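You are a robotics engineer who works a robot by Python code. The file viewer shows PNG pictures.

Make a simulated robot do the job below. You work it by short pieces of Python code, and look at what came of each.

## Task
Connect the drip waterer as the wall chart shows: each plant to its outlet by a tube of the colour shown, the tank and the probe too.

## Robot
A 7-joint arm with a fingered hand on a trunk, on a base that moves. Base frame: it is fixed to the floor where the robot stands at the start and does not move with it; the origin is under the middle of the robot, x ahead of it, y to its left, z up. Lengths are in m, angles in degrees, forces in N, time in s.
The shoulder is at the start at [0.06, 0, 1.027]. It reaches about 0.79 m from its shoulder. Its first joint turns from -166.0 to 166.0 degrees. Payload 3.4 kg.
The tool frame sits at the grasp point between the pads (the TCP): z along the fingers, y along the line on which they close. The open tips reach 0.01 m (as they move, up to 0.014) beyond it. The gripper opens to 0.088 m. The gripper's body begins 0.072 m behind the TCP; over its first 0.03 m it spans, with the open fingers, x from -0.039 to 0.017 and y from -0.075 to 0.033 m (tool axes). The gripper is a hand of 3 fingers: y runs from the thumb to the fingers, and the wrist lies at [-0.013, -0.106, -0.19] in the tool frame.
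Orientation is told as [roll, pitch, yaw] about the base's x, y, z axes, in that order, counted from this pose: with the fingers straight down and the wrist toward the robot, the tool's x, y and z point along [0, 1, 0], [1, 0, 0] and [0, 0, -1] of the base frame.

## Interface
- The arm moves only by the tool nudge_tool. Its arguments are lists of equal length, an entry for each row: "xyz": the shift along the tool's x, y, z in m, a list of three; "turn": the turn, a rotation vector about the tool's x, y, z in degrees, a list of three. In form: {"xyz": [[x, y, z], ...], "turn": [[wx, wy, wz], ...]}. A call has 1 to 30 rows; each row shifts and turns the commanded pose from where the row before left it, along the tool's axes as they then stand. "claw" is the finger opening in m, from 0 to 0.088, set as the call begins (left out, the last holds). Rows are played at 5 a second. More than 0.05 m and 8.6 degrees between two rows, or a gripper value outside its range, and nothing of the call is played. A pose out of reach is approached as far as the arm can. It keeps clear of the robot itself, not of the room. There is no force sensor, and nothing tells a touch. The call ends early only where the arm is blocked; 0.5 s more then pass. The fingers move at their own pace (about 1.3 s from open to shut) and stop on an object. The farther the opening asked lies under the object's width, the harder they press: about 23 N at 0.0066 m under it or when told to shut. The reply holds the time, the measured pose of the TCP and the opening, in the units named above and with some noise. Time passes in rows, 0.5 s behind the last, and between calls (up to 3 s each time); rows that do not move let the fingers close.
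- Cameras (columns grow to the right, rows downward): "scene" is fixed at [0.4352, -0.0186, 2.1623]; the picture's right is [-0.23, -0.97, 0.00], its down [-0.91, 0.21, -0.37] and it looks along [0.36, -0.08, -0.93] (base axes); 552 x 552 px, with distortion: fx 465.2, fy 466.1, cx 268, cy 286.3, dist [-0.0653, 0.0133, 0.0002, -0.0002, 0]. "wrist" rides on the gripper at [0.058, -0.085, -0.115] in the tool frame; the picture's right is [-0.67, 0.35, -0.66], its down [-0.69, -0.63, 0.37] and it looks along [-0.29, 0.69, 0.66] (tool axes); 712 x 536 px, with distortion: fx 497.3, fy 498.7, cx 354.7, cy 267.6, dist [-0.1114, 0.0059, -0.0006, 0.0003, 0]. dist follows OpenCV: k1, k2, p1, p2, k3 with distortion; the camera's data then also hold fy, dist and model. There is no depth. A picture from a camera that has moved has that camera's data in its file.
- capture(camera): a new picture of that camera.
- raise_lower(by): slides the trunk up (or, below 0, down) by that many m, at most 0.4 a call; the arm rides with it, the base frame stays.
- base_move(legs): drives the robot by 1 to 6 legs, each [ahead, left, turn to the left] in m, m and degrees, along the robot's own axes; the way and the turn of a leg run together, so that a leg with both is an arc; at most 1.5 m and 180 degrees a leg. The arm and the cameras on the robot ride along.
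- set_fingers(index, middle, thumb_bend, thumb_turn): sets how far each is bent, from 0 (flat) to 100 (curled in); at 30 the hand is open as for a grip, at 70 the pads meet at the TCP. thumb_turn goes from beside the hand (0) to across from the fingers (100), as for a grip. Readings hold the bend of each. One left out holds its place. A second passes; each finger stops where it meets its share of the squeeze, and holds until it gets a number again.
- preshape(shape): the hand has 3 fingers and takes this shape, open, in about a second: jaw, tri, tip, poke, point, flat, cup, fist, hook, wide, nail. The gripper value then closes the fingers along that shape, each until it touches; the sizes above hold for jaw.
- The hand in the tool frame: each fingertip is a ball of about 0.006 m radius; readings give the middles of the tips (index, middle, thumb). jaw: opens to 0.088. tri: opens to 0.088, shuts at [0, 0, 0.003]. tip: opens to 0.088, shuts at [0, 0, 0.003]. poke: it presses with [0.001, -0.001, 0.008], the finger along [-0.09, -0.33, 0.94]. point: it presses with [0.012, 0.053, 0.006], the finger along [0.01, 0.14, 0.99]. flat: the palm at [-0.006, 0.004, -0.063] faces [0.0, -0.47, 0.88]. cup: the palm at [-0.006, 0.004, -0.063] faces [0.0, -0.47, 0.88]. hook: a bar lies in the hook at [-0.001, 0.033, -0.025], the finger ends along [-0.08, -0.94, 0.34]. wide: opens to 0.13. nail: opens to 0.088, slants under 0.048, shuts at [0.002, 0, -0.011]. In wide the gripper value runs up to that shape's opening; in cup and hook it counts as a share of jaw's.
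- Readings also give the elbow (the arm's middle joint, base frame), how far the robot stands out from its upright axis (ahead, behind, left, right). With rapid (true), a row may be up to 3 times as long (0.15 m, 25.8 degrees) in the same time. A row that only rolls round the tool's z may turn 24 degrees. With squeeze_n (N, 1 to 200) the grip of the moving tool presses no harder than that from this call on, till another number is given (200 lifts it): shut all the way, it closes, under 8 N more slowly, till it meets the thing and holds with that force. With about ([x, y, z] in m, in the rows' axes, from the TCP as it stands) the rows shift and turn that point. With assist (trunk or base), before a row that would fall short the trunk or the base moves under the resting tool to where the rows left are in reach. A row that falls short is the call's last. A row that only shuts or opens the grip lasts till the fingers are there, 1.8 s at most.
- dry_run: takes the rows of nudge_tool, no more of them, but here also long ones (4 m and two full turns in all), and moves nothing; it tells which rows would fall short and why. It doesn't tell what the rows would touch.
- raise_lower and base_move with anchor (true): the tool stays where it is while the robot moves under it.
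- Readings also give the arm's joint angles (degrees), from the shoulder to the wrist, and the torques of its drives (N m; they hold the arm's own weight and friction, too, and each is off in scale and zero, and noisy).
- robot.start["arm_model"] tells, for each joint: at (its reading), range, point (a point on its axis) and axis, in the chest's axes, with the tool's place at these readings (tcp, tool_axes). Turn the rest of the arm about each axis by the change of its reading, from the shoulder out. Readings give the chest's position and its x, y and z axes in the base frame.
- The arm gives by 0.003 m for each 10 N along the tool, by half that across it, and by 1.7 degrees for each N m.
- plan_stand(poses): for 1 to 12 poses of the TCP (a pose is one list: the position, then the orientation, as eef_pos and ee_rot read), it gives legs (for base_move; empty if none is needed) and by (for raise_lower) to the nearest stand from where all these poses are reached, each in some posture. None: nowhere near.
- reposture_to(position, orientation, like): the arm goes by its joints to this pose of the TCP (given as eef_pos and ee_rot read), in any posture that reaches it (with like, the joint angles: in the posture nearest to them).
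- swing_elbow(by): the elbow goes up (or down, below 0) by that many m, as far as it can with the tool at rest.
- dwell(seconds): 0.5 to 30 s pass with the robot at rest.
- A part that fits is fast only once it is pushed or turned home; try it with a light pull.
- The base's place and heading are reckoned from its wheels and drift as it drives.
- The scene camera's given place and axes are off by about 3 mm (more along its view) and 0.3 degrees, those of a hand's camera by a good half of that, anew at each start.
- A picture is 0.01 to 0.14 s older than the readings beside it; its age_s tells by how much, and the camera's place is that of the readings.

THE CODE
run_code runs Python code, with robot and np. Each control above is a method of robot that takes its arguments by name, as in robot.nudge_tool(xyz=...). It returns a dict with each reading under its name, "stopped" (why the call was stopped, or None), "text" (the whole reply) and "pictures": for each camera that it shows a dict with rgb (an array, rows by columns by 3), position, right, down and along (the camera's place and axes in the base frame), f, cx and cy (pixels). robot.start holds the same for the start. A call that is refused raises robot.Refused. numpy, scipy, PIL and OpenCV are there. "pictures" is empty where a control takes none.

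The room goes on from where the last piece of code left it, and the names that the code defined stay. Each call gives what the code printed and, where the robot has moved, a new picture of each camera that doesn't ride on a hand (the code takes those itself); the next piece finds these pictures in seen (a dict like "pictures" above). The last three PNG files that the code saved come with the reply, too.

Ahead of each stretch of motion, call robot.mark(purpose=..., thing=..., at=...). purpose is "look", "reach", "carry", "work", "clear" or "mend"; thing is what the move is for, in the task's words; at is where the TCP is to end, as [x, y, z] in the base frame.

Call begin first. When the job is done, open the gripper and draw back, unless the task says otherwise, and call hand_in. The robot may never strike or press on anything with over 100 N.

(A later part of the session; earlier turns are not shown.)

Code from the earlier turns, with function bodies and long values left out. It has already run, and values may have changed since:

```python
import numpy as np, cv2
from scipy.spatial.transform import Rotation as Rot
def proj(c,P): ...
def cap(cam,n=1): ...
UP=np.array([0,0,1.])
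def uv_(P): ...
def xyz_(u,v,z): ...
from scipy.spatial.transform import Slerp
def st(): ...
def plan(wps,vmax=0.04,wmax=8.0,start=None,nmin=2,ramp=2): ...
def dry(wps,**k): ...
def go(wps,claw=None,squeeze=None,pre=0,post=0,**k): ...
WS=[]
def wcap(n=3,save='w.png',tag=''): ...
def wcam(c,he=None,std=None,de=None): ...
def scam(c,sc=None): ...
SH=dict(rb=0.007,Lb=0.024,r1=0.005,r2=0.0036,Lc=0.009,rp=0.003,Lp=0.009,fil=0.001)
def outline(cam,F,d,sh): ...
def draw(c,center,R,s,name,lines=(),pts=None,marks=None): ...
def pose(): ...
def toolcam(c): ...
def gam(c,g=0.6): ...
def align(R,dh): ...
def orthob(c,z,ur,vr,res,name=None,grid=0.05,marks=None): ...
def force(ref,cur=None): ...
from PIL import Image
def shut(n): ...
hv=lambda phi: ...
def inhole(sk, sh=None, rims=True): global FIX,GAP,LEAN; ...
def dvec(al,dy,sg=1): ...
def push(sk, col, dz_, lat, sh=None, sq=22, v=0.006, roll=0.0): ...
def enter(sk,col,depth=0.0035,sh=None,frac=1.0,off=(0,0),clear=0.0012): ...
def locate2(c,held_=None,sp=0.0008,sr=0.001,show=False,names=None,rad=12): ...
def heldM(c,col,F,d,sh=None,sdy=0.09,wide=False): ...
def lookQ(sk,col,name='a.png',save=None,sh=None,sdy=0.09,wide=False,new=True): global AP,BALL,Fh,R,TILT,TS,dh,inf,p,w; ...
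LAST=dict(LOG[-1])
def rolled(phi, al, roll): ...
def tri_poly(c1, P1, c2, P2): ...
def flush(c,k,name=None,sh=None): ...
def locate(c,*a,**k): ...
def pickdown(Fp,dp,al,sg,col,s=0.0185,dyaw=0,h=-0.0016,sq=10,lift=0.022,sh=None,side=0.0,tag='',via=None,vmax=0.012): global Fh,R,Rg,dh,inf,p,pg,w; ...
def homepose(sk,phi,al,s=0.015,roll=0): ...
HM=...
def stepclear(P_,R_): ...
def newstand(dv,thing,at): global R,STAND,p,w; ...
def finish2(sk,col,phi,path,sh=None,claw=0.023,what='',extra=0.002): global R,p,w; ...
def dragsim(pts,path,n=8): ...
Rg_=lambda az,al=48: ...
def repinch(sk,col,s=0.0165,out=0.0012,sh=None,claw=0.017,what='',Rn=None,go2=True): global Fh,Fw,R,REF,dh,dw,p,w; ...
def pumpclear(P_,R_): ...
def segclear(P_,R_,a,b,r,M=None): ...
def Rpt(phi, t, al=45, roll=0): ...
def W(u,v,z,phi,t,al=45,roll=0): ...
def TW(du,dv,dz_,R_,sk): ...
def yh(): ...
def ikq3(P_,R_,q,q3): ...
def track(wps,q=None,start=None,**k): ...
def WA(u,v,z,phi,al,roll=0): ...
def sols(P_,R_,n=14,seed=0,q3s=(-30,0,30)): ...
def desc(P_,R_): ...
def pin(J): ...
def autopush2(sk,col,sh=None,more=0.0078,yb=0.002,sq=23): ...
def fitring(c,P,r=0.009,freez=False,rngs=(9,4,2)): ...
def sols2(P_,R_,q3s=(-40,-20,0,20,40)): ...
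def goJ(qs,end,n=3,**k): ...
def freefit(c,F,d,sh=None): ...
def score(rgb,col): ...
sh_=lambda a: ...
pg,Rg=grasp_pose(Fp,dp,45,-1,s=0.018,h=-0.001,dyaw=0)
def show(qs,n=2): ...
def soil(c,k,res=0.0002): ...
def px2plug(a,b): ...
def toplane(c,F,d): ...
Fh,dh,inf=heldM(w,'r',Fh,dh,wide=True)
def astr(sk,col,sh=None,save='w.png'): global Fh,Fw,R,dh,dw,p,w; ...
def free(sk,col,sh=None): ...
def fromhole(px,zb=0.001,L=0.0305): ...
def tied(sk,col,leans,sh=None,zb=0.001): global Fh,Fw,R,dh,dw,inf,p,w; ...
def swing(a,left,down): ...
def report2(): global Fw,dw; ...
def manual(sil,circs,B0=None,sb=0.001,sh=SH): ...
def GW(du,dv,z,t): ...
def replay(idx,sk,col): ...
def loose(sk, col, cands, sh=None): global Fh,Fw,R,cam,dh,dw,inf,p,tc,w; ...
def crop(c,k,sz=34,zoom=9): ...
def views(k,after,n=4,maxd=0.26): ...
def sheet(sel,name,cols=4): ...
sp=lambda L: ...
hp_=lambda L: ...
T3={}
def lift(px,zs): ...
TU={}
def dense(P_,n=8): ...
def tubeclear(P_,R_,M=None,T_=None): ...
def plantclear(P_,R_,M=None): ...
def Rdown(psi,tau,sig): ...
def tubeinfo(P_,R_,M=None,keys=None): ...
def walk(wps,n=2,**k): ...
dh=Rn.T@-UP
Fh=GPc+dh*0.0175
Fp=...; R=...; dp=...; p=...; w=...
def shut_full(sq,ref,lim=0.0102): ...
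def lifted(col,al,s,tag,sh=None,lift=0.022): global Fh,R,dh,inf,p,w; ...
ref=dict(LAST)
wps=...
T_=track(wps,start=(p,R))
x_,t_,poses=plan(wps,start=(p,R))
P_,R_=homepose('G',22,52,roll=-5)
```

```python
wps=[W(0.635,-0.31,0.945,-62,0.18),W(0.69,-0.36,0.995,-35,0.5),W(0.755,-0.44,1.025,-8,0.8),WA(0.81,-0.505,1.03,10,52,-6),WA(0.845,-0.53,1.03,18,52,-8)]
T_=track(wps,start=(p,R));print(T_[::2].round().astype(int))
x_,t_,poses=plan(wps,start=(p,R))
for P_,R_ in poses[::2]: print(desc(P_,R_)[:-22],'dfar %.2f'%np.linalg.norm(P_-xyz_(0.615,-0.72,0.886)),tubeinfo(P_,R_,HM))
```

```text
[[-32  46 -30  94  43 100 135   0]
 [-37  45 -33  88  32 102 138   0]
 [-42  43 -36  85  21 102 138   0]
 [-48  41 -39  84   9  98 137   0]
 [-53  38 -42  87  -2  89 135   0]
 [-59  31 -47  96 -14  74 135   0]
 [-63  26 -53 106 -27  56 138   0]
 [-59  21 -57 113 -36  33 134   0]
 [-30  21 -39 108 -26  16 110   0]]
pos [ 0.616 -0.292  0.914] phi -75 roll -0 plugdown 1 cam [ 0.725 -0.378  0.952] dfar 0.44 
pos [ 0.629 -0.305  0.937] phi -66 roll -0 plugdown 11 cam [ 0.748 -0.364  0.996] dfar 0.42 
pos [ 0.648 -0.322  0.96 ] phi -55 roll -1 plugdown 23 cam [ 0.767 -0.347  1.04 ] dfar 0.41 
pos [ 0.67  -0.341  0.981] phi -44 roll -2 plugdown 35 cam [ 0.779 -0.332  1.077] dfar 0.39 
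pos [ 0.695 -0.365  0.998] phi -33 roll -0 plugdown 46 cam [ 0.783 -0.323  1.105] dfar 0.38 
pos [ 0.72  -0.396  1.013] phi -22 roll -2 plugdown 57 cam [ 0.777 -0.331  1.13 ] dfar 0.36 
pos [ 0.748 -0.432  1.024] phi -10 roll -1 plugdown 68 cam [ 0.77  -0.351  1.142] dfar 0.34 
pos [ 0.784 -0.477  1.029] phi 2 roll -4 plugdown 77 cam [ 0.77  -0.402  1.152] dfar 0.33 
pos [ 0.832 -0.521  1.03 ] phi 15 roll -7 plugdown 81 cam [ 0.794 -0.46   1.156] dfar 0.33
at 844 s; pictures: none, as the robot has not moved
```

```python
r=dry(wps,start=(p,R))
if 'every row' in r['text']:
    robot.mark(purpose='carry',thing='green tube to socket G',at=list(map(float,homepose('G',22,52,roll=-5)[0])))
    go(wps,start=(p,R),vmax=0.035,claw=0.0,squeeze=13);st()
    w=wcap(n=2,tag='G2 L up');Fh,dh,inf=heldM(w,'g',Fh,dh,wide=True);p,R=locate2(w,(Fh,dh,SH),show=True)
    tc=toolcam(w);draw(gam(w,0.7),proj(tc,Fh-dh*0.009),60,5,'a.png',outline(tc,Fh,dh,SH))
    S=scam(cap('scene',4));orthob(S,0.886,(0.5,1.12),(-0.8,-0.2),0.0006,'o.png')
```

```text
18 rows: every row is in reach
fingertips at the last pose, as now bent (base frame): [[0.927, -0.388, 1.027], [0.896, -0.395, 1.053], [0.916, -0.37, 1.031]]
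t 848.7 uvz [ 0.8499 -0.527   1.0197] rpy [37.7, 7.9, -62.2] gap 0.0074 q [-19.0, 22.4, -29.8, 104.0, -19.0, 14.9, 98.4] elb [ 0.4347 -0.4136  1.3149]
   tips [[0.0034, 0.0083, -0.011], [-0.0069, -0.0018, -0.0484], [-0.0005, -0.0112, -0.0119]] bend [74.0, 100.0, 50.0, 100.0] tq [1.74, -8.64, -1.62, -5.02, -0.01, -0.55, -0.07]
held al 31.0 dy 0.074 s -18.6 out 1.3 n 53 med 0.12 scores [63, 62, 61, 60, 60, 56, 51, 48, -3] x idx 3.4 thumb -0.5
de [-0.28  0.36 -1.01 -0.17  0.36  1.41] sd [0.23 0.27 0.39] ['G', 'pr'] {'pr': (48, 0.06)} {'Gl': [-0.2, -0.2], 'Hl': [0.4, -0.6], 'Hs0': [0.5, -0.2], 'Hs1': [0.5, 0.2], 'Hs2': [0.5, -0.2]}
at 849 s; pictures: scene, w.png, a.png, o.png
```

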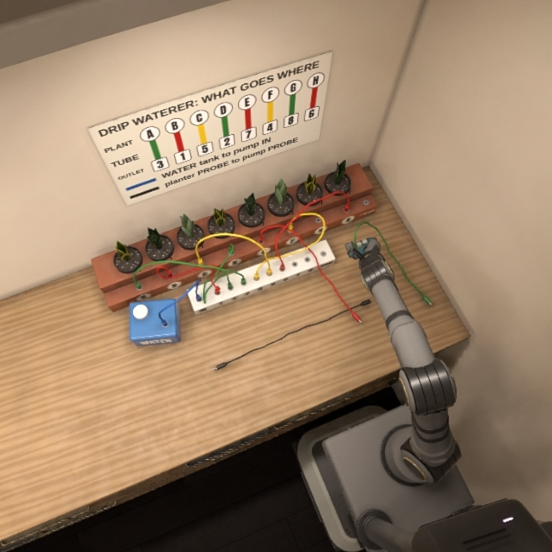

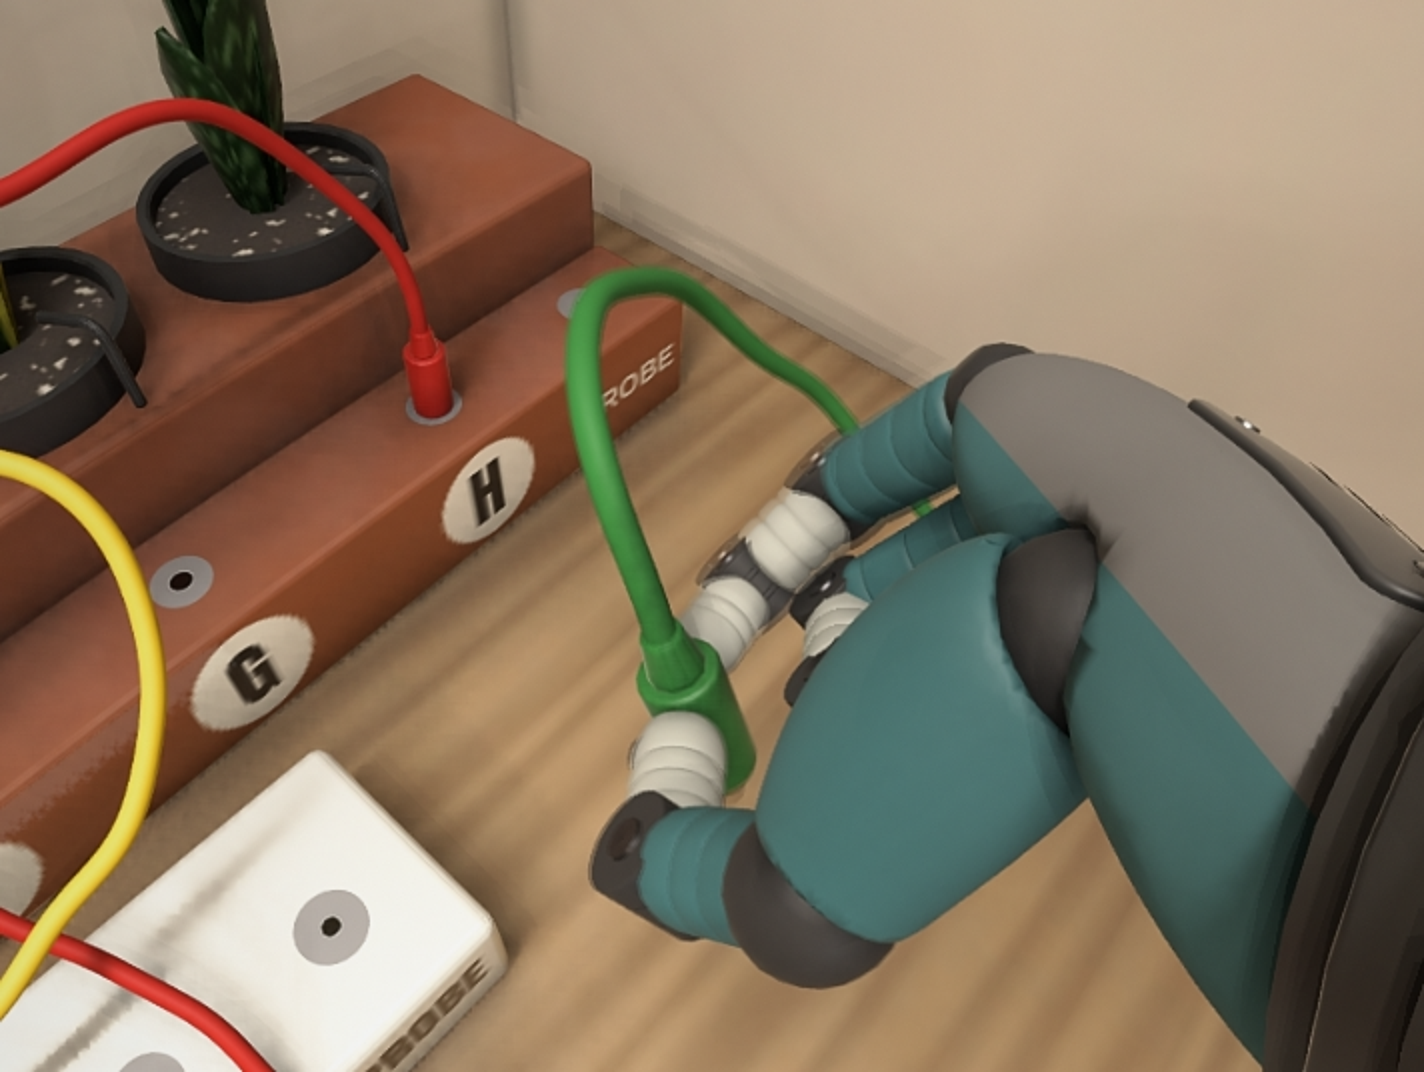

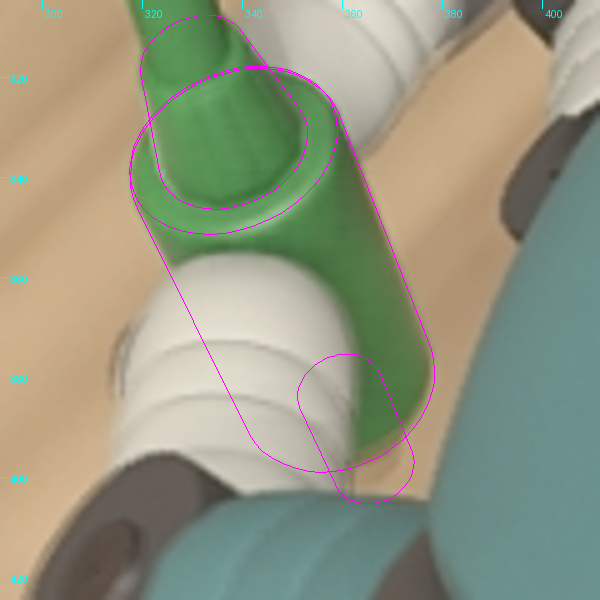

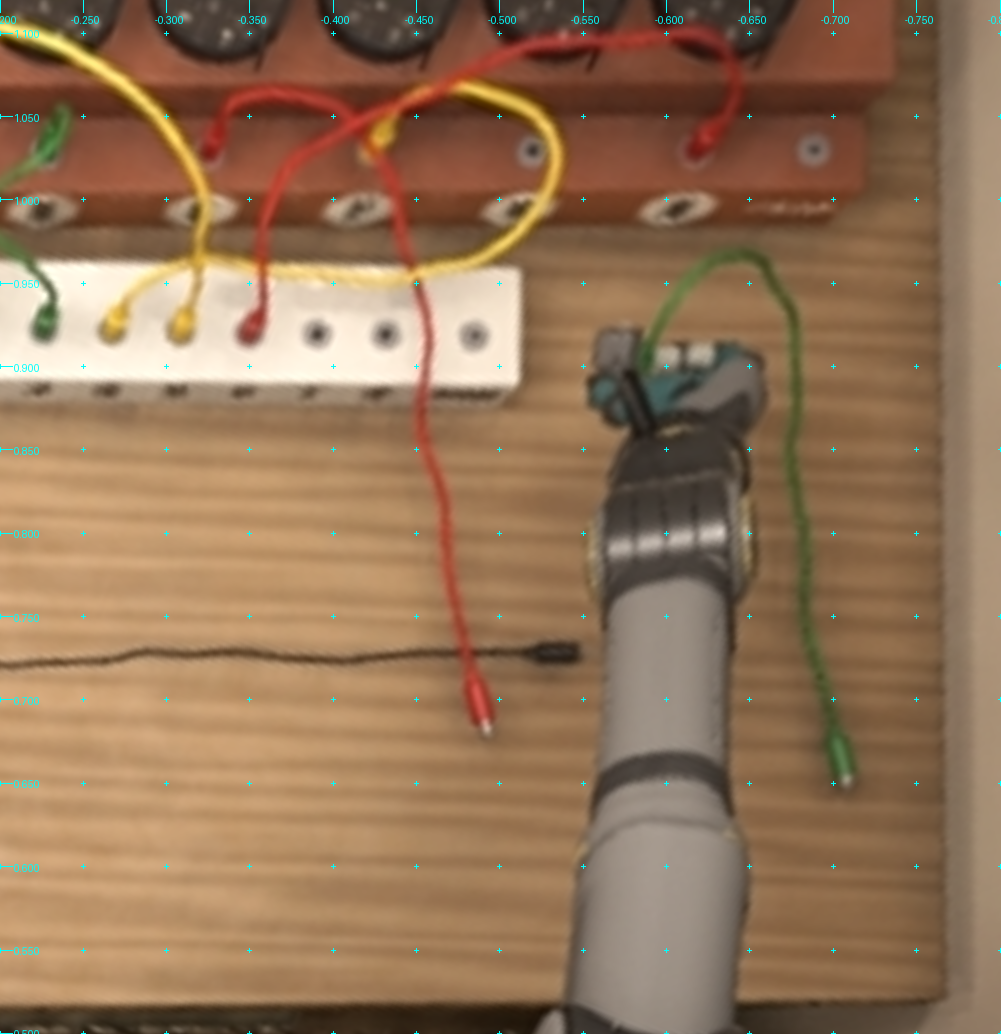

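```python
def opx(L,ur=(0.5,1.12),vr=(-0.8,-0.2),res=0.0006,z=0.886):
    return proj(S,np.array([xyz_(ur[1]-y_*res,vr[1]-x*res,z) for x,y_ in L]))
sH6=opx([(255,315),(263,270),(268,215),(295,160),(360,118),(440,80),(520,48),(600,40),(690,35),(730,55),(738,90),(718,125)])
sF4=opx([(120,305),(150,275),(200,260),(300,272),(400,278),(480,260),(530,215),(555,160),(535,112),(470,87),(410,100),(385,125)])
cam=wcam(w,de=w['de'])
for nm,s_,L in (('H6',sH6,[(0,190),(100,138),(190,108),(260,130),(340,190),(400,260),(422,330)]),('F4',sF4,[(0,1005),(50,930),(110,860),(148,760),(148,650),(115,550),(60,485),(0,462)])):
    X_,D_=tri_poly(S,s_,cam,hp_(L));T3[nm]=np.array([uv_(x) for x in X_]);print(nm);print(np.c_[T3[nm].round(3),(D_*1e3).round(1)])
```

```text
H6
[[ 1.01  -0.511  1.053  0.6  ]
 [ 1.013 -0.535  1.052  0.3  ]
 [ 1.007 -0.553  1.053  0.5  ]
 [ 1.009 -0.568  1.04   0.3  ]
 [ 1.014 -0.587  1.013  0.4  ]
 [ 1.009 -0.598  0.988  1.7  ]
 [ 1.008 -0.6    0.962  0.9  ]]
F4
[[ 0.92  -0.42   0.966  0.2  ]
 [ 0.917 -0.437  0.979  0.1  ]
 [ 0.922 -0.452  0.977  0.2  ]
 [ 0.93  -0.469  0.984  0.4  ]
 [ 0.942 -0.482  0.994  0.   ]
 [ 0.96  -0.489  1.003  0.3  ]
 [ 0.968 -0.488  1.018  0.2  ]
 [ 0.982 -0.482  1.019  0.   ]]
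at 849 s; pictures: none, as the robot has not moved
```

```python
TU['H6']=np.vstack([lift(sH6[:6],[0.96,0.99,1.015,1.035,1.045,1.05]),T3['H6']])
TU['F4']=np.vstack([lift(sF4[:4],[0.96,0.985,0.99,0.98]),T3['F4'],lift(sF4[9:],[1.01,0.99,0.96])])
Ri=rolled(30,38,-3);tipT=Fh+dh*SH['Lp']
wps=[WA(0.915,-0.545,0.99,26,44,-5),TW(-0.03,-0.018,0.016,Ri,'G'),TW(-0.004,-0.002,0.007,Ri,'G')]
x_,t_,poses=plan(wps,start=(p,R),vmax=0.03)
for P_,R_ in poses: print(desc(P_,R_)[:-22],'step %.3f'%stepclear(P_,R_),tubeinfo(P_,R_,HM))
P_,R_=homepose('G',30,38,roll=-3);print(stepclear(P_,R_),tubeinfo(P_,R_,HM),segclear(P_,R_,(1.009,-0.599,0.93),(1.009,-0.599,0.99),0.0065))
print(track(wps+[(P_,R_)],start=(p,R)).round().astype(int))
```

```text
pos [ 0.856 -0.534  1.023] phi 19 roll -8 plugdown 70 cam [ 0.812 -0.477  1.149] step 0.173 
pos [ 0.874 -0.54   1.01 ] phi 21 roll -7 plugdown 72 cam [ 0.824 -0.485  1.135] step 0.151 
pos [ 0.899 -0.544  0.996] phi 24 roll -6 plugdown 75 cam [ 0.84  -0.492  1.118] step 0.122 
pos [ 0.926 -0.544  0.987] phi 27 roll -5 plugdown 78 cam [ 0.858 -0.494  1.105] step 0.093 
pos [ 0.953 -0.535  0.981] phi 28 roll -4 plugdown 80 cam [ 0.879 -0.488  1.096] step 0.065 
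pos [ 0.979 -0.522  0.975] phi 30 roll -3 plugdown 83 cam [ 0.899 -0.478  1.087] step 0.038 F4 5 part[0, -38, -32] push[0.1, 0.9, 0.4]
pos [ 0.998 -0.511  0.969] phi 30 roll -3 plugdown 83 cam [ 0.918 -0.467  1.081] step 0.018 F4 1 part[-1, -36, -43] push[-0.2, 0.6, 0.8]
pos [ 1.007 -0.505  0.965] phi 30 roll -3 plugdown 83 cam [ 0.927 -0.461  1.077] step 0.008 F4 1 part[-3, -31, -53] push[-0.2, 0.6, 0.8]
0.004514215217199309  0.036
[[-15  24 -27 103 -17  12  96   0]
 [ -8  30 -21  99 -15   5  92   0]
 [  0  37 -14  92 -15  -1  90   0]
 [  1  44 -11  83 -15  -2  90   0]
 [  1  52 -11  73 -14  -2  91   0]
 [ -1  58 -12  64 -12   1  92   0]
 [ -2  60 -13  63 -12  -1  93   0]]
at 849 s; pictures: none, as the robot has not moved
```

```python
Ri=rolled(28,40,-4);d_=dvec(37,0.05,-1);G=Fh+dh*inf['s'];tipT=G+d_*(SH['Lp']-inf['s'])
wps=[WA(0.915,-0.545,0.99,25,46,-6),TW(-0.03,-0.018,0.016,Ri,'G'),TW(-0.003,-0.001,0.007,Ri,'G')]
r=dry(wps,start=(p,R),vmax=0.03);print(track(wps,start=(p,R))[-1].round())
if 'every row' in r['text']:
    go(wps,start=(p,R),vmax=0.03);st();lookQ('G','g',save='w.png',wide=True);REF=dict(LAST)
```

```text
8 rows: every row is in reach
fingertips at the last pose, as now bent (base frame): [[1.083, -0.336, 0.965], [1.048, -0.35, 0.983], [1.067, -0.321, 0.965]]
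[ -3.  58. -14.  63. -11.   5.  92.   0.]
t 851.4 uvz [ 1.0124 -0.5029  0.9566] rpy [50.3, 4.0, -52.4] gap 0.0077 q [-2.9, 57.6, -14.2, 62.9, -9.5, 5.0, 91.3] elb [ 0.5471 -0.435   1.1971]
   tips [[0.0033, 0.0089, -0.0112], [-0.0069, -0.0018, -0.0484], [0.0003, -0.0119, -0.0117]] bend [74.0, 100.0, 50.0, 100.0] tq [1.02, -13.97, -1.84, -5.05, -0.01, -0.7, 0.01]
held al 35.1 dy 0.076 s -18.2 out 1.4 n 28 med 0.25 scores [5, 5, 3, 3, 2, -1, -2, -4, -6] x idx 3.3 thumb 0.3
   sd [0.5 0.3 0.4] tip-sock [-2.6 -1.   8.5] ball [-2.4 -0.9 11.3] tilt [-3.9 -2.5] axis at pinch [-0.8  0.2 35.6] t 851.4
at 851 s; pictures: scene, w.png, a.png
```

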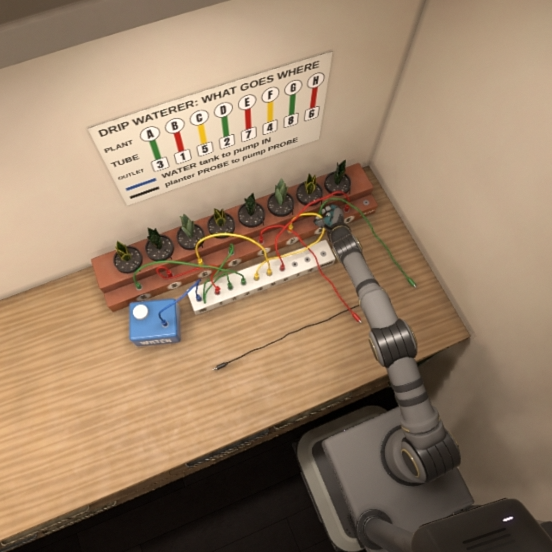

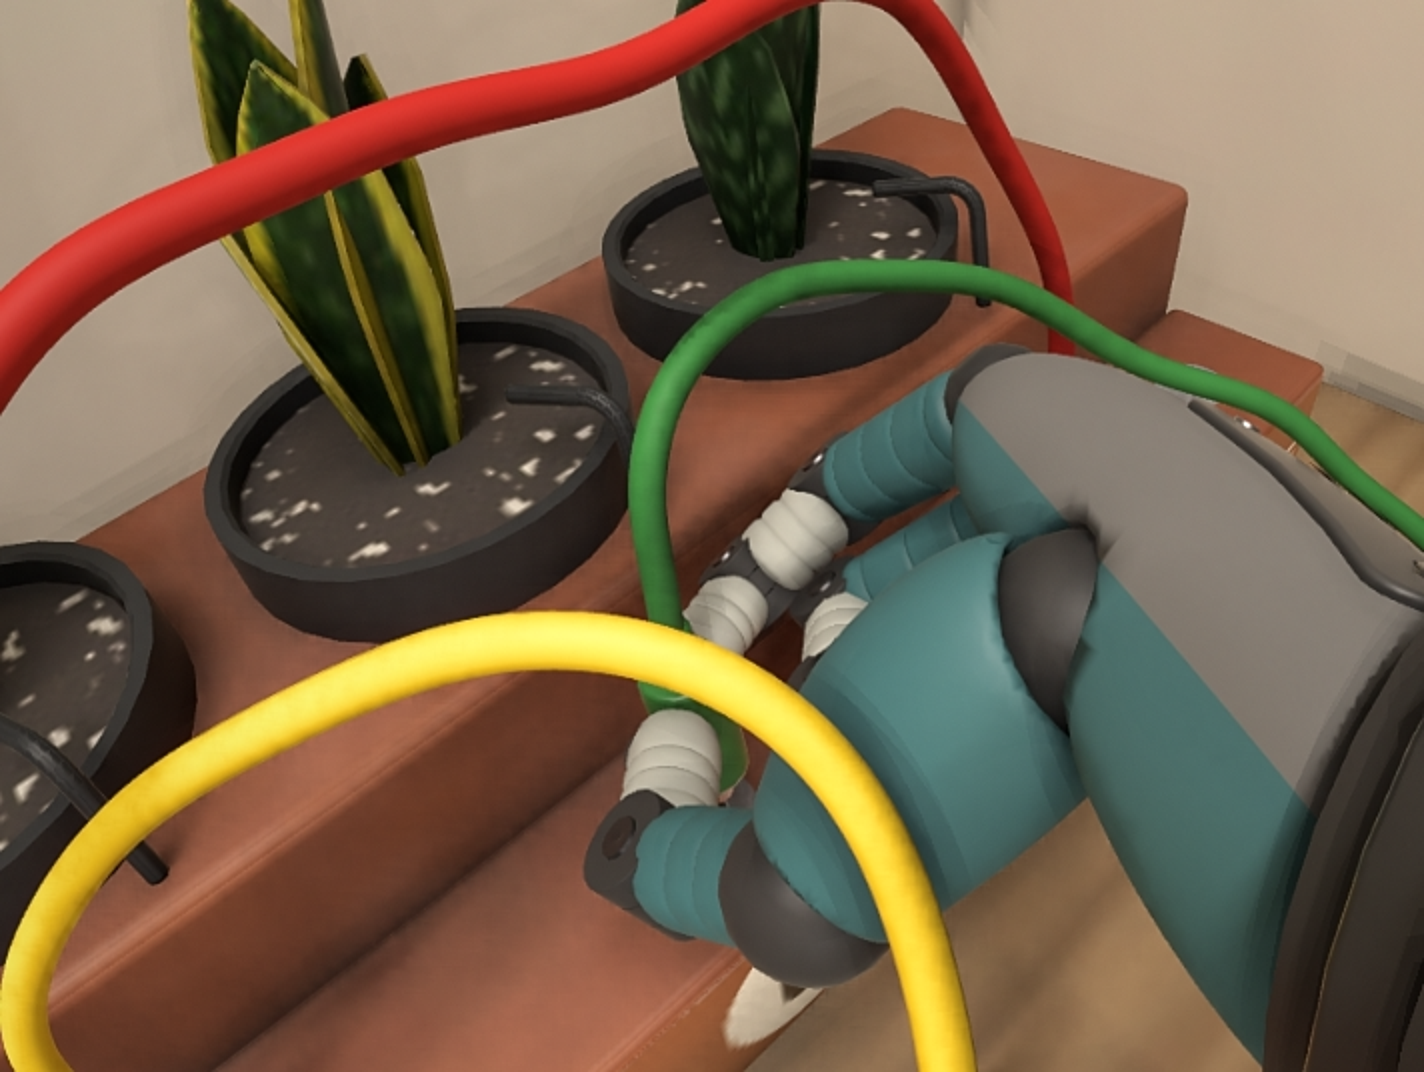

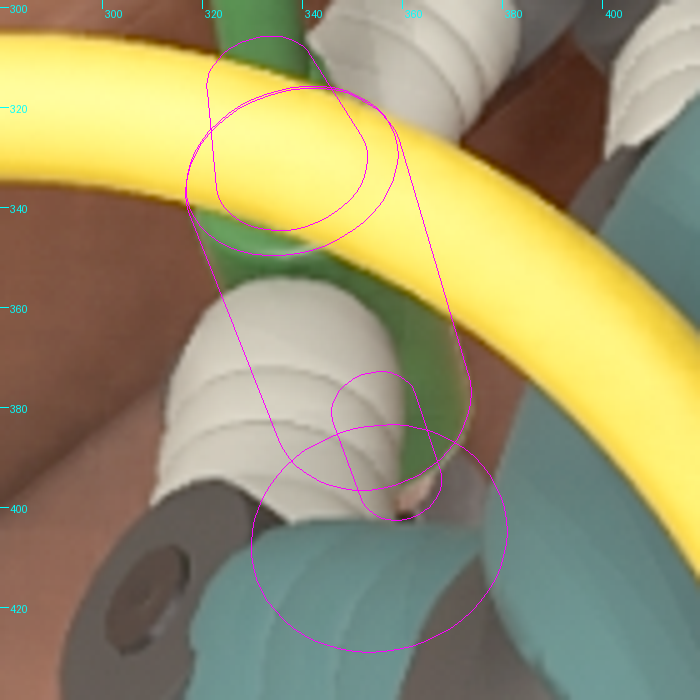

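```python
Ri=Slerp([0,1],Rot.from_matrix([R,align(R,dh)]))(0.8).as_matrix();tipT=Fh+dh*SH['Lp']
robot.mark(purpose='work',thing='green tube into socket G',at=list(map(float,TW(0,0,-0.009,Ri,'G')[0])))
go([TW(0,0,0.0025,Ri,'G')],start=(p,R),vmax=0.006,post=0);st();lookQ('G','g',save='w.png');REF=dict(LAST)
```

```text
t 852.6 uvz [ 1.0129 -0.5014  0.9507] rpy [53.8, 4.3, -52.2] gap 0.0079 q [-3.0, 58.2, -14.5, 64.9, -8.2, -0.4, 92.6] elb [ 0.5474 -0.4353  1.1927]
   tips [[0.0033, 0.0089, -0.0112], [-0.0069, -0.0018, -0.0484], [0.0003, -0.0119, -0.0117]] bend [74.0, 100.0, 50.0, 100.0] tq [1.38, -13.61, -1.62, -4.77, 0.01, -0.68, 0.0]
held al 35.4 dy 0.049 s -18.4 out 1.3 n 45 med 0.21 scores [37, 7, 2, 1, 1, -2] x idx 3.3 thumb 0.3
   sd [0.5 0.3 0.3] tip-sock [-1.4  1.3  2.2] ball [-1.4  1.3  5. ] tilt [-1.5  1.1] axis at pinch [-0.7  0.8 29.6] t 852.6
at 853 s; pictures: scene, w.png, a.png
```

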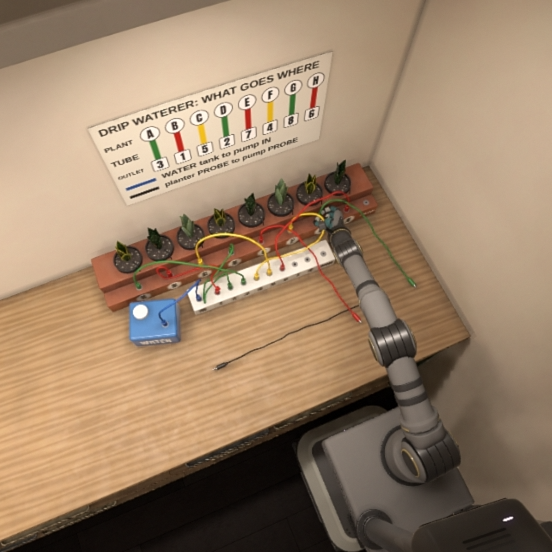

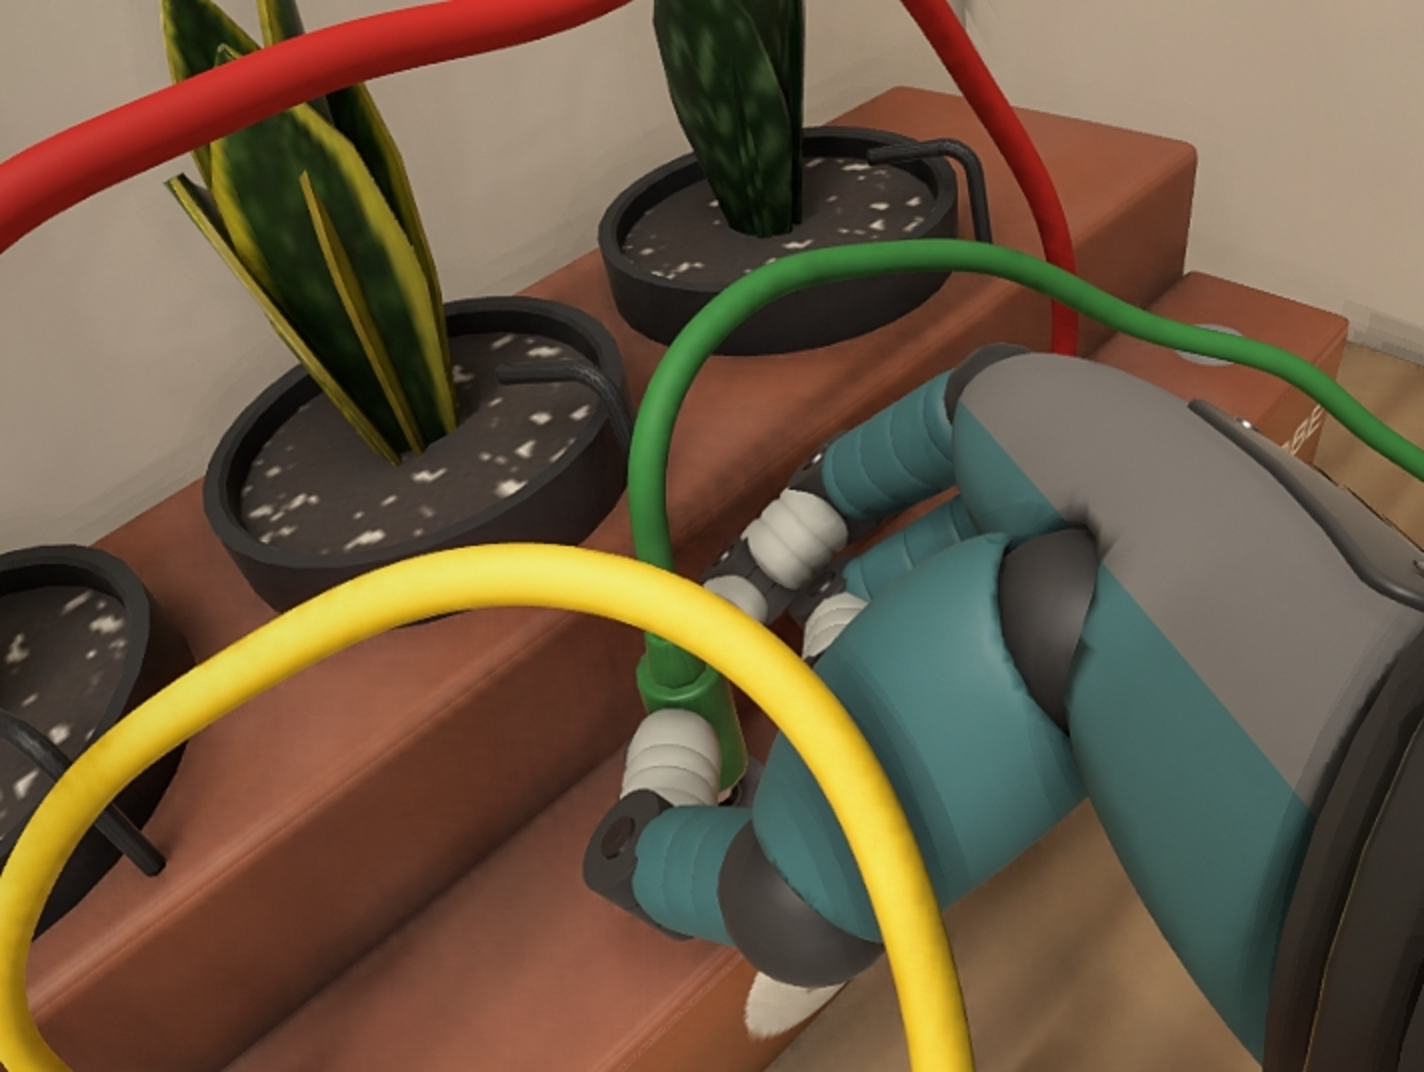

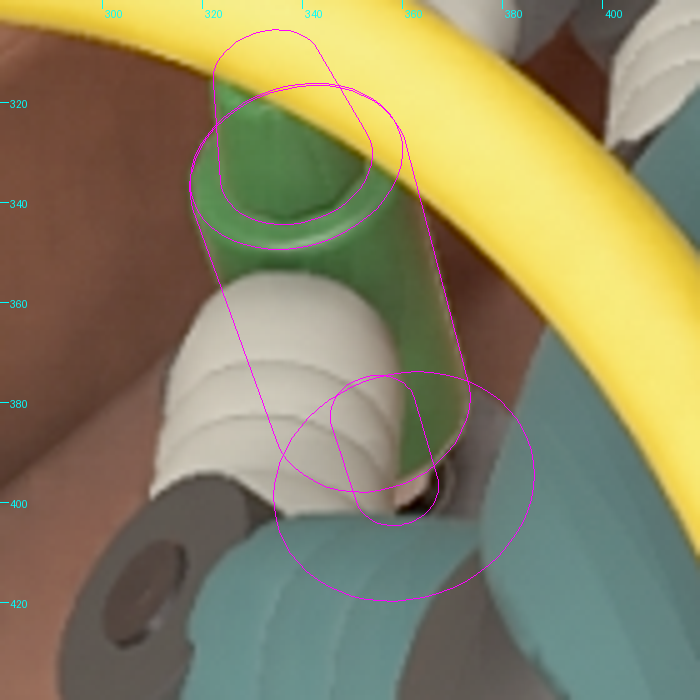

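```python
enter('G','g',depth=0.004,clear=0.002,off=(-0.0002,0.0003));st()
if GAP<0.0068: autopush2('G','g')
```

```text
force [-1.8  0.5 -1.8]
held al 35.0 dy 0.038 s -17.6 out 1.6 n 49 med 0.20 scores [43, 13, 12, 10, 9, 8] x idx 2.8 thumb 0.6
   sd [0.5 0.3 0.3] tip-sock [ 0.1  0.2 -1.9] ball [0.2 0.1 0.9] tilt [-2.1  1.3] axis at pinch [ 1.1 -0.4 24.7] t 854.0
   in hole: gap 7.1 lean [ 2.1 -1.3] fix [-1.   0.6] {'n': 51, 'med': 0.24, 'dl': np.float64(0.02)}
t 854.0 uvz [ 1.0146 -0.5042  0.9465] rpy [53.8, 4.3, -52.2] gap 0.0083 q [-2.6, 59.4, -14.4, 63.7, -8.1, -0.5, 92.5] elb [ 0.5488 -0.4375  1.1891]
   tips [[0.0028, 0.0082, -0.0115], [-0.0069, -0.0018, -0.0484], [0.0006, -0.0117, -0.0125]] bend [74.0, 100.0, 50.0, 100.0] tq [0.93, -12.05, -1.53, -3.78, -0.05, -0.14, -0.06]
at 854 s; pictures: scene, a.png
```

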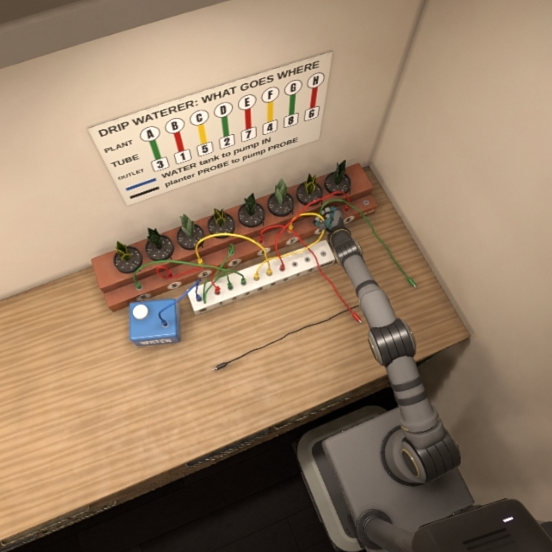

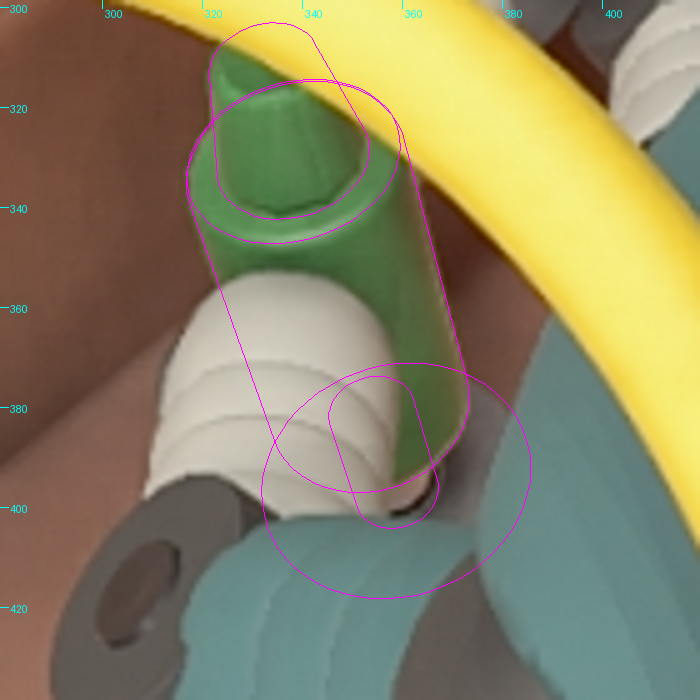

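```python
autopush2('G','g',more=0.0078,yb=0.0015);print(stepclear(p,R))
```

```text
force [ -4.8   0.  -12.4]
held al 35.4 dy 0.112 s -17.6 out 1.0 n 56 med 0.23 scores [51, 50, 49, 49, 48, 47] x idx 4.1 thumb -0.3
   sd [0.7 0.5 0.4] tip-sock [ 0.5  0.  -9.6] ball [ 0.5  0.1 -6.8] tilt [ 1.  -2.3] axis at pinch [ 0.   1.1 17. ] t 855.3
   in hole: gap -0.3 lean [-1.   2.7] fix [ 0.4 -1. ] {'n': 51, 'med': 0.22, 'dl': np.float64(-0.1)}
t 855.3 uvz [ 1.0141 -0.5015  0.9378] rpy [54.3, 3.9, -52.0] gap 0.0073 q [-3.5, 60.8, -15.8, 63.8, -7.1, -2.3, 92.9] elb [ 0.5529 -0.4324  1.1866]
   tips [[0.0041, 0.0078, -0.0113], [-0.0069, -0.0018, -0.0484], [-0.0003, -0.0104, -0.0122]] bend [75.0, 100.0, 50.0, 100.0] tq [1.49, -4.22, -0.7, 2.04, -0.33, 2.07, -0.38]
0.006052815213590142
at 855 s; pictures: scene, a.png
```

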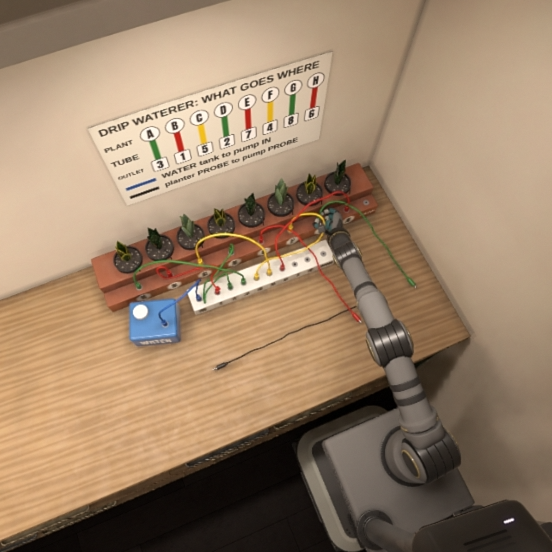

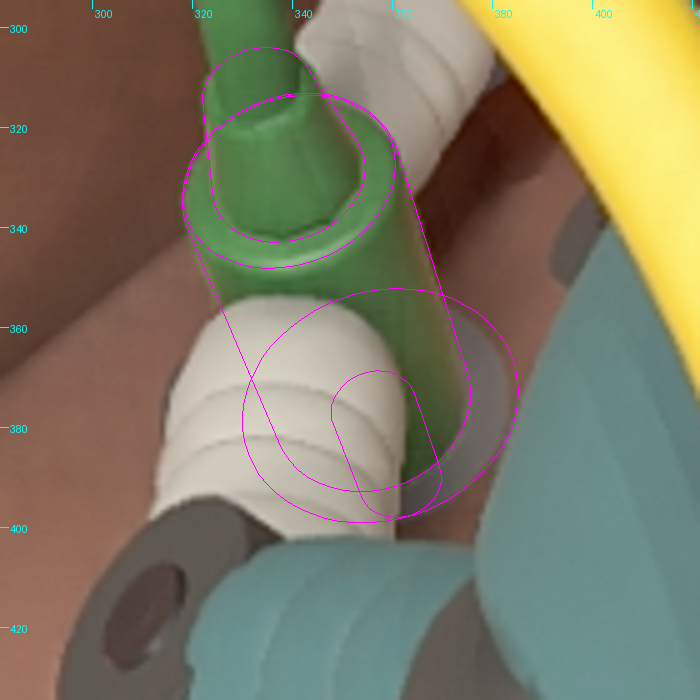

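```python
push('G','g',0.002,FIX*0.9,sq=24);st()
Image.fromarray(w['rgb']).resize((1424,1072),Image.BICUBIC).save('w.png')
h=hv(28)
for a in [(0.02,0.004,0),(0.06,0.014,-0.004),(0.11,0.03,-0.004),(0.16,0.05,0.01)]:
    P_=p-h*a[0]+UP*a[1]+np.cross(UP,h)*a[2];print(desc(P_,R),tubeinfo(P_,R))
```

```text
force [ -5.3  -1.4 -14.7]
held al 35.8 dy 0.091 s -15.4 out -0.1 n 53 med 0.24 scores [44, 43, 43, 41, 40, 39] x idx 4.1 thumb 0.3
   sd [0.4 0.4 0.3] tip-sock [-0.5  0.4 -8.2] ball [-0.5  0.5 -5.4] tilt [ 0.8 -1. ] axis at pinch [-0.8  0.8 16.2] t 856.1
   in hole: gap -0.2 lean [-0.5  1. ] fix [ 0.1 -0.3] {'n': 57, 'med': 0.25, 'dl': np.float64(-0.11)}
t 856.1 uvz [ 1.0146 -0.5032  0.936 ] rpy [54.4, 3.9, -52.0] gap 0.0074 q [-3.3, 61.1, -15.5, 63.4, -7.2, -2.4, 92.8] elb [ 0.5542 -0.4332  1.1839]
   tips [[0.0041, 0.0078, -0.0113], [-0.0069, -0.0018, -0.0484], [0.0003, -0.0127, -0.0116]] bend [75.0, 100.0, 50.0, 100.0] tq [2.81, -2.53, -0.86, 3.04, -0.47, 2.66, -0.45]
pos [ 0.991 -0.514  0.95 ] phi 29 roll -4 plugdown 89 cam [ 0.909 -0.471  1.061] tank 0.425 pump 0.034 
pos [ 0.958 -0.536  0.96 ] phi 29 roll -4 plugdown 89 cam [ 0.875 -0.494  1.071] tank 0.455 pump 0.037 
pos [ 0.914 -0.56   0.976] phi 29 roll -4 plugdown 89 cam [ 0.831 -0.517  1.087] tank 0.490 pump 0.059 
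pos [ 0.863 -0.571  0.996] phi 29 roll -4 plugdown 89 cam [ 0.78  -0.528  1.107] tank 0.516 pump 0.082
at 856 s; pictures: scene, a.png, w.png
```

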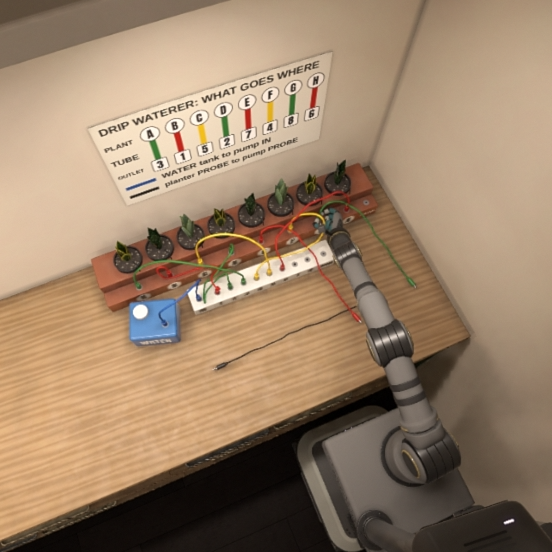

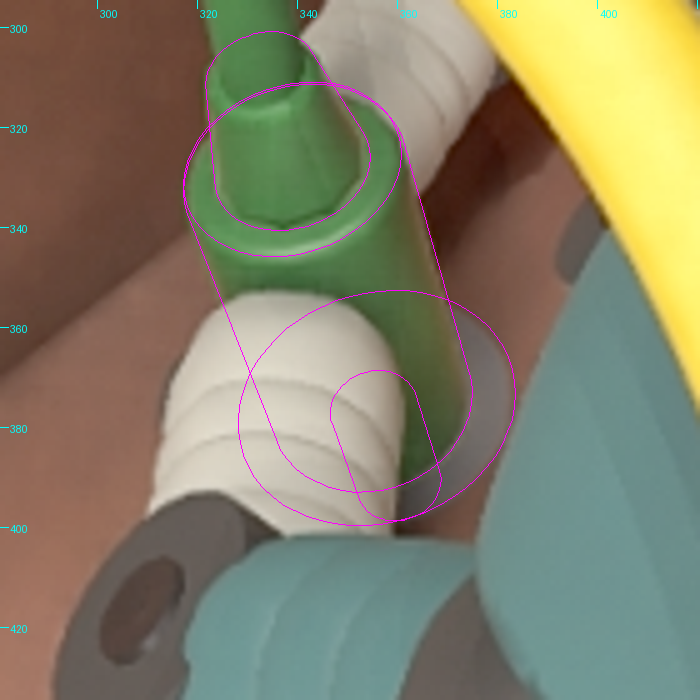

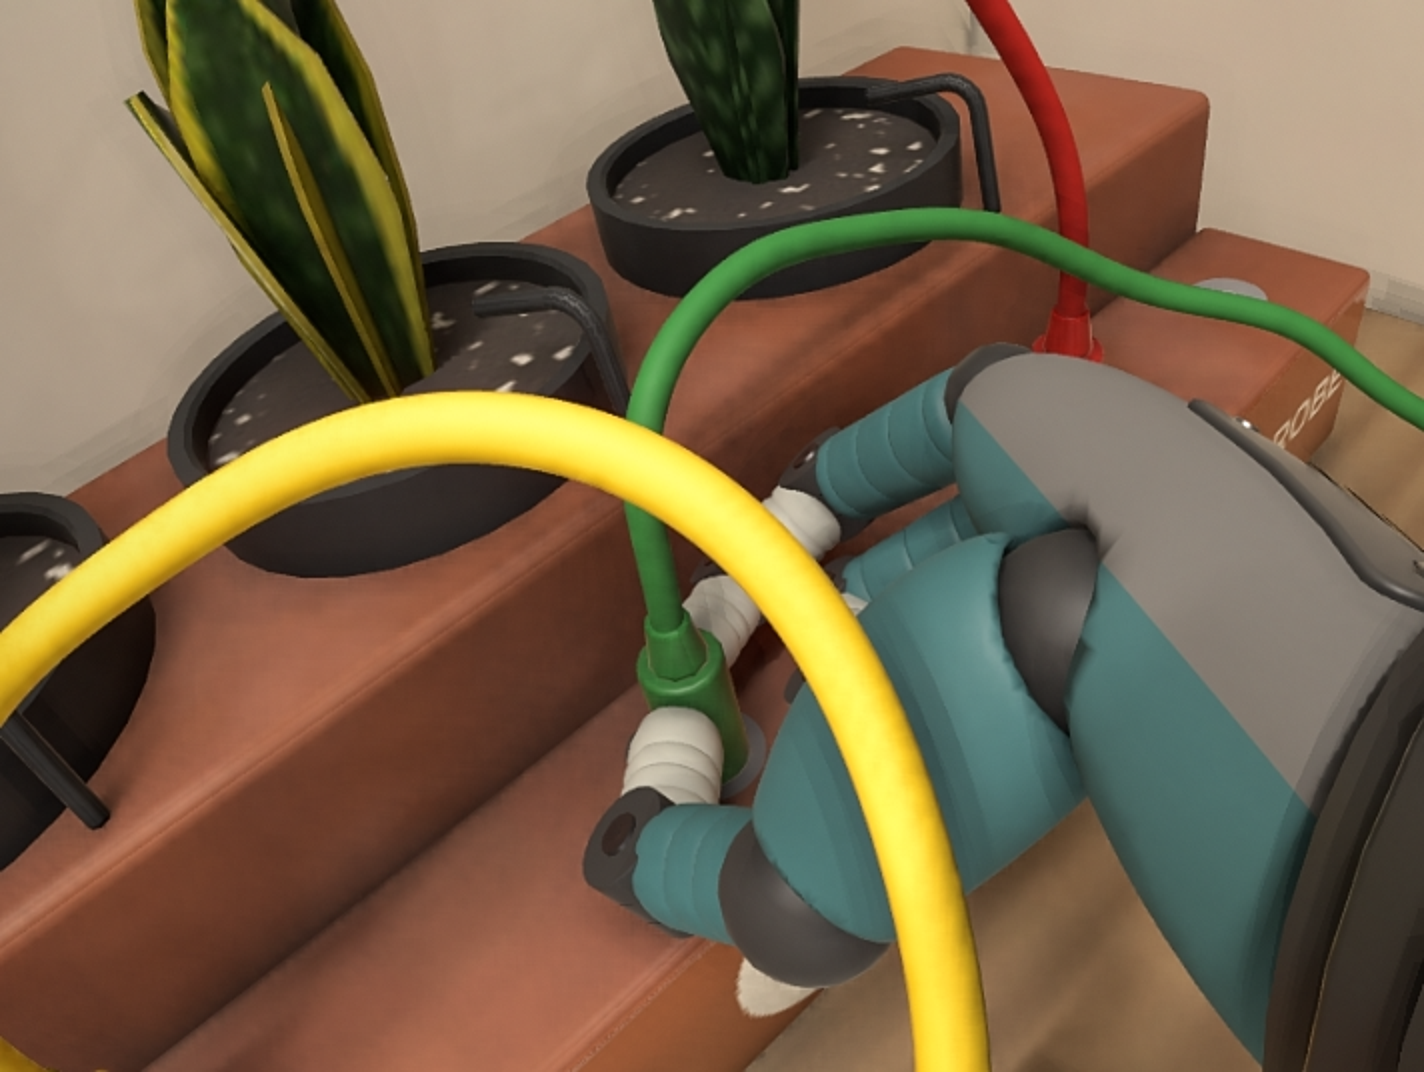

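```python
ok=finish2('G','g',28,[(0.02,0.004,0),(0.06,0.014,0.002),(0.11,0.035,0.015)],what='green tube at G',claw=0.022,extra=0.0015)
if ok: flush(w,'G');flush(w,'H');sheet([('G',len(WS)-1),('H',len(WS)-1)],'b.png',2)
S=scam(cap('scene',4));orthob(S,0.886,(0.5,1.12),(-0.8,-0.2),0.0006,'o.png')
Image.fromarray(w['rgb']).resize((1424,1072),Image.BICUBIC).save('w.png')
```

```text
pull [-7.7 -0.4  0.7]
held al 36.3 dy 0.085 s -17.1 out 0.6 n 51 med 0.26 scores [52, 51, 50, 50, 49, 47] x idx 4.1 thumb 0.1
   sd [0.3 0.3 0.3] tip-sock [ 0.3  0.  -9.3] ball [ 0.2  0.1 -6.5] tilt [ 0.5 -0.4] axis at pinch [ 0.   0.2 16.8] t 856.9
   in hole: gap -0.1 lean [-0.5  0.7] fix [ 0.2 -0.2] {'n': 46, 'med': 0.26, 'dl': np.float64(-0.1)}
t 860.1 uvz [ 0.9089 -0.54    0.9726] rpy [54.1, 4.2, -52.1] gap 0.0213 q [0.3, 36.2, -14.3, 99.8, -15.5, -15.1, 92.4] elb [ 0.4887 -0.4497  1.2762]
   tips [[0.0018, 0.017, -0.0095], [-0.0074, -0.0038, -0.0403], [0.0008, -0.018, -0.0104]] bend [71.0, 93.0, 50.0, 100.0] tq [1.78, -11.63, -0.96, -4.04, -0.01, -0.5, -0.02]
standing: gap 0.2 tilt [ 3.8 -0.2] rear [-1.7  0.2 24.5] 89 0.15 [0.49 0.09 0.38 0.82 0.87]
G ring off [-0.   0.1] r 9.0 40 | gap -0.2 tilt [ 0.6 -0. ] 93 0.25
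H ring off [-0.2 -0.1] r 9.0 40 | gap -0.3 tilt [0.4 0.1] 88 0.32
at 860 s; pictures: scene, b.png, o.png, w.png
```

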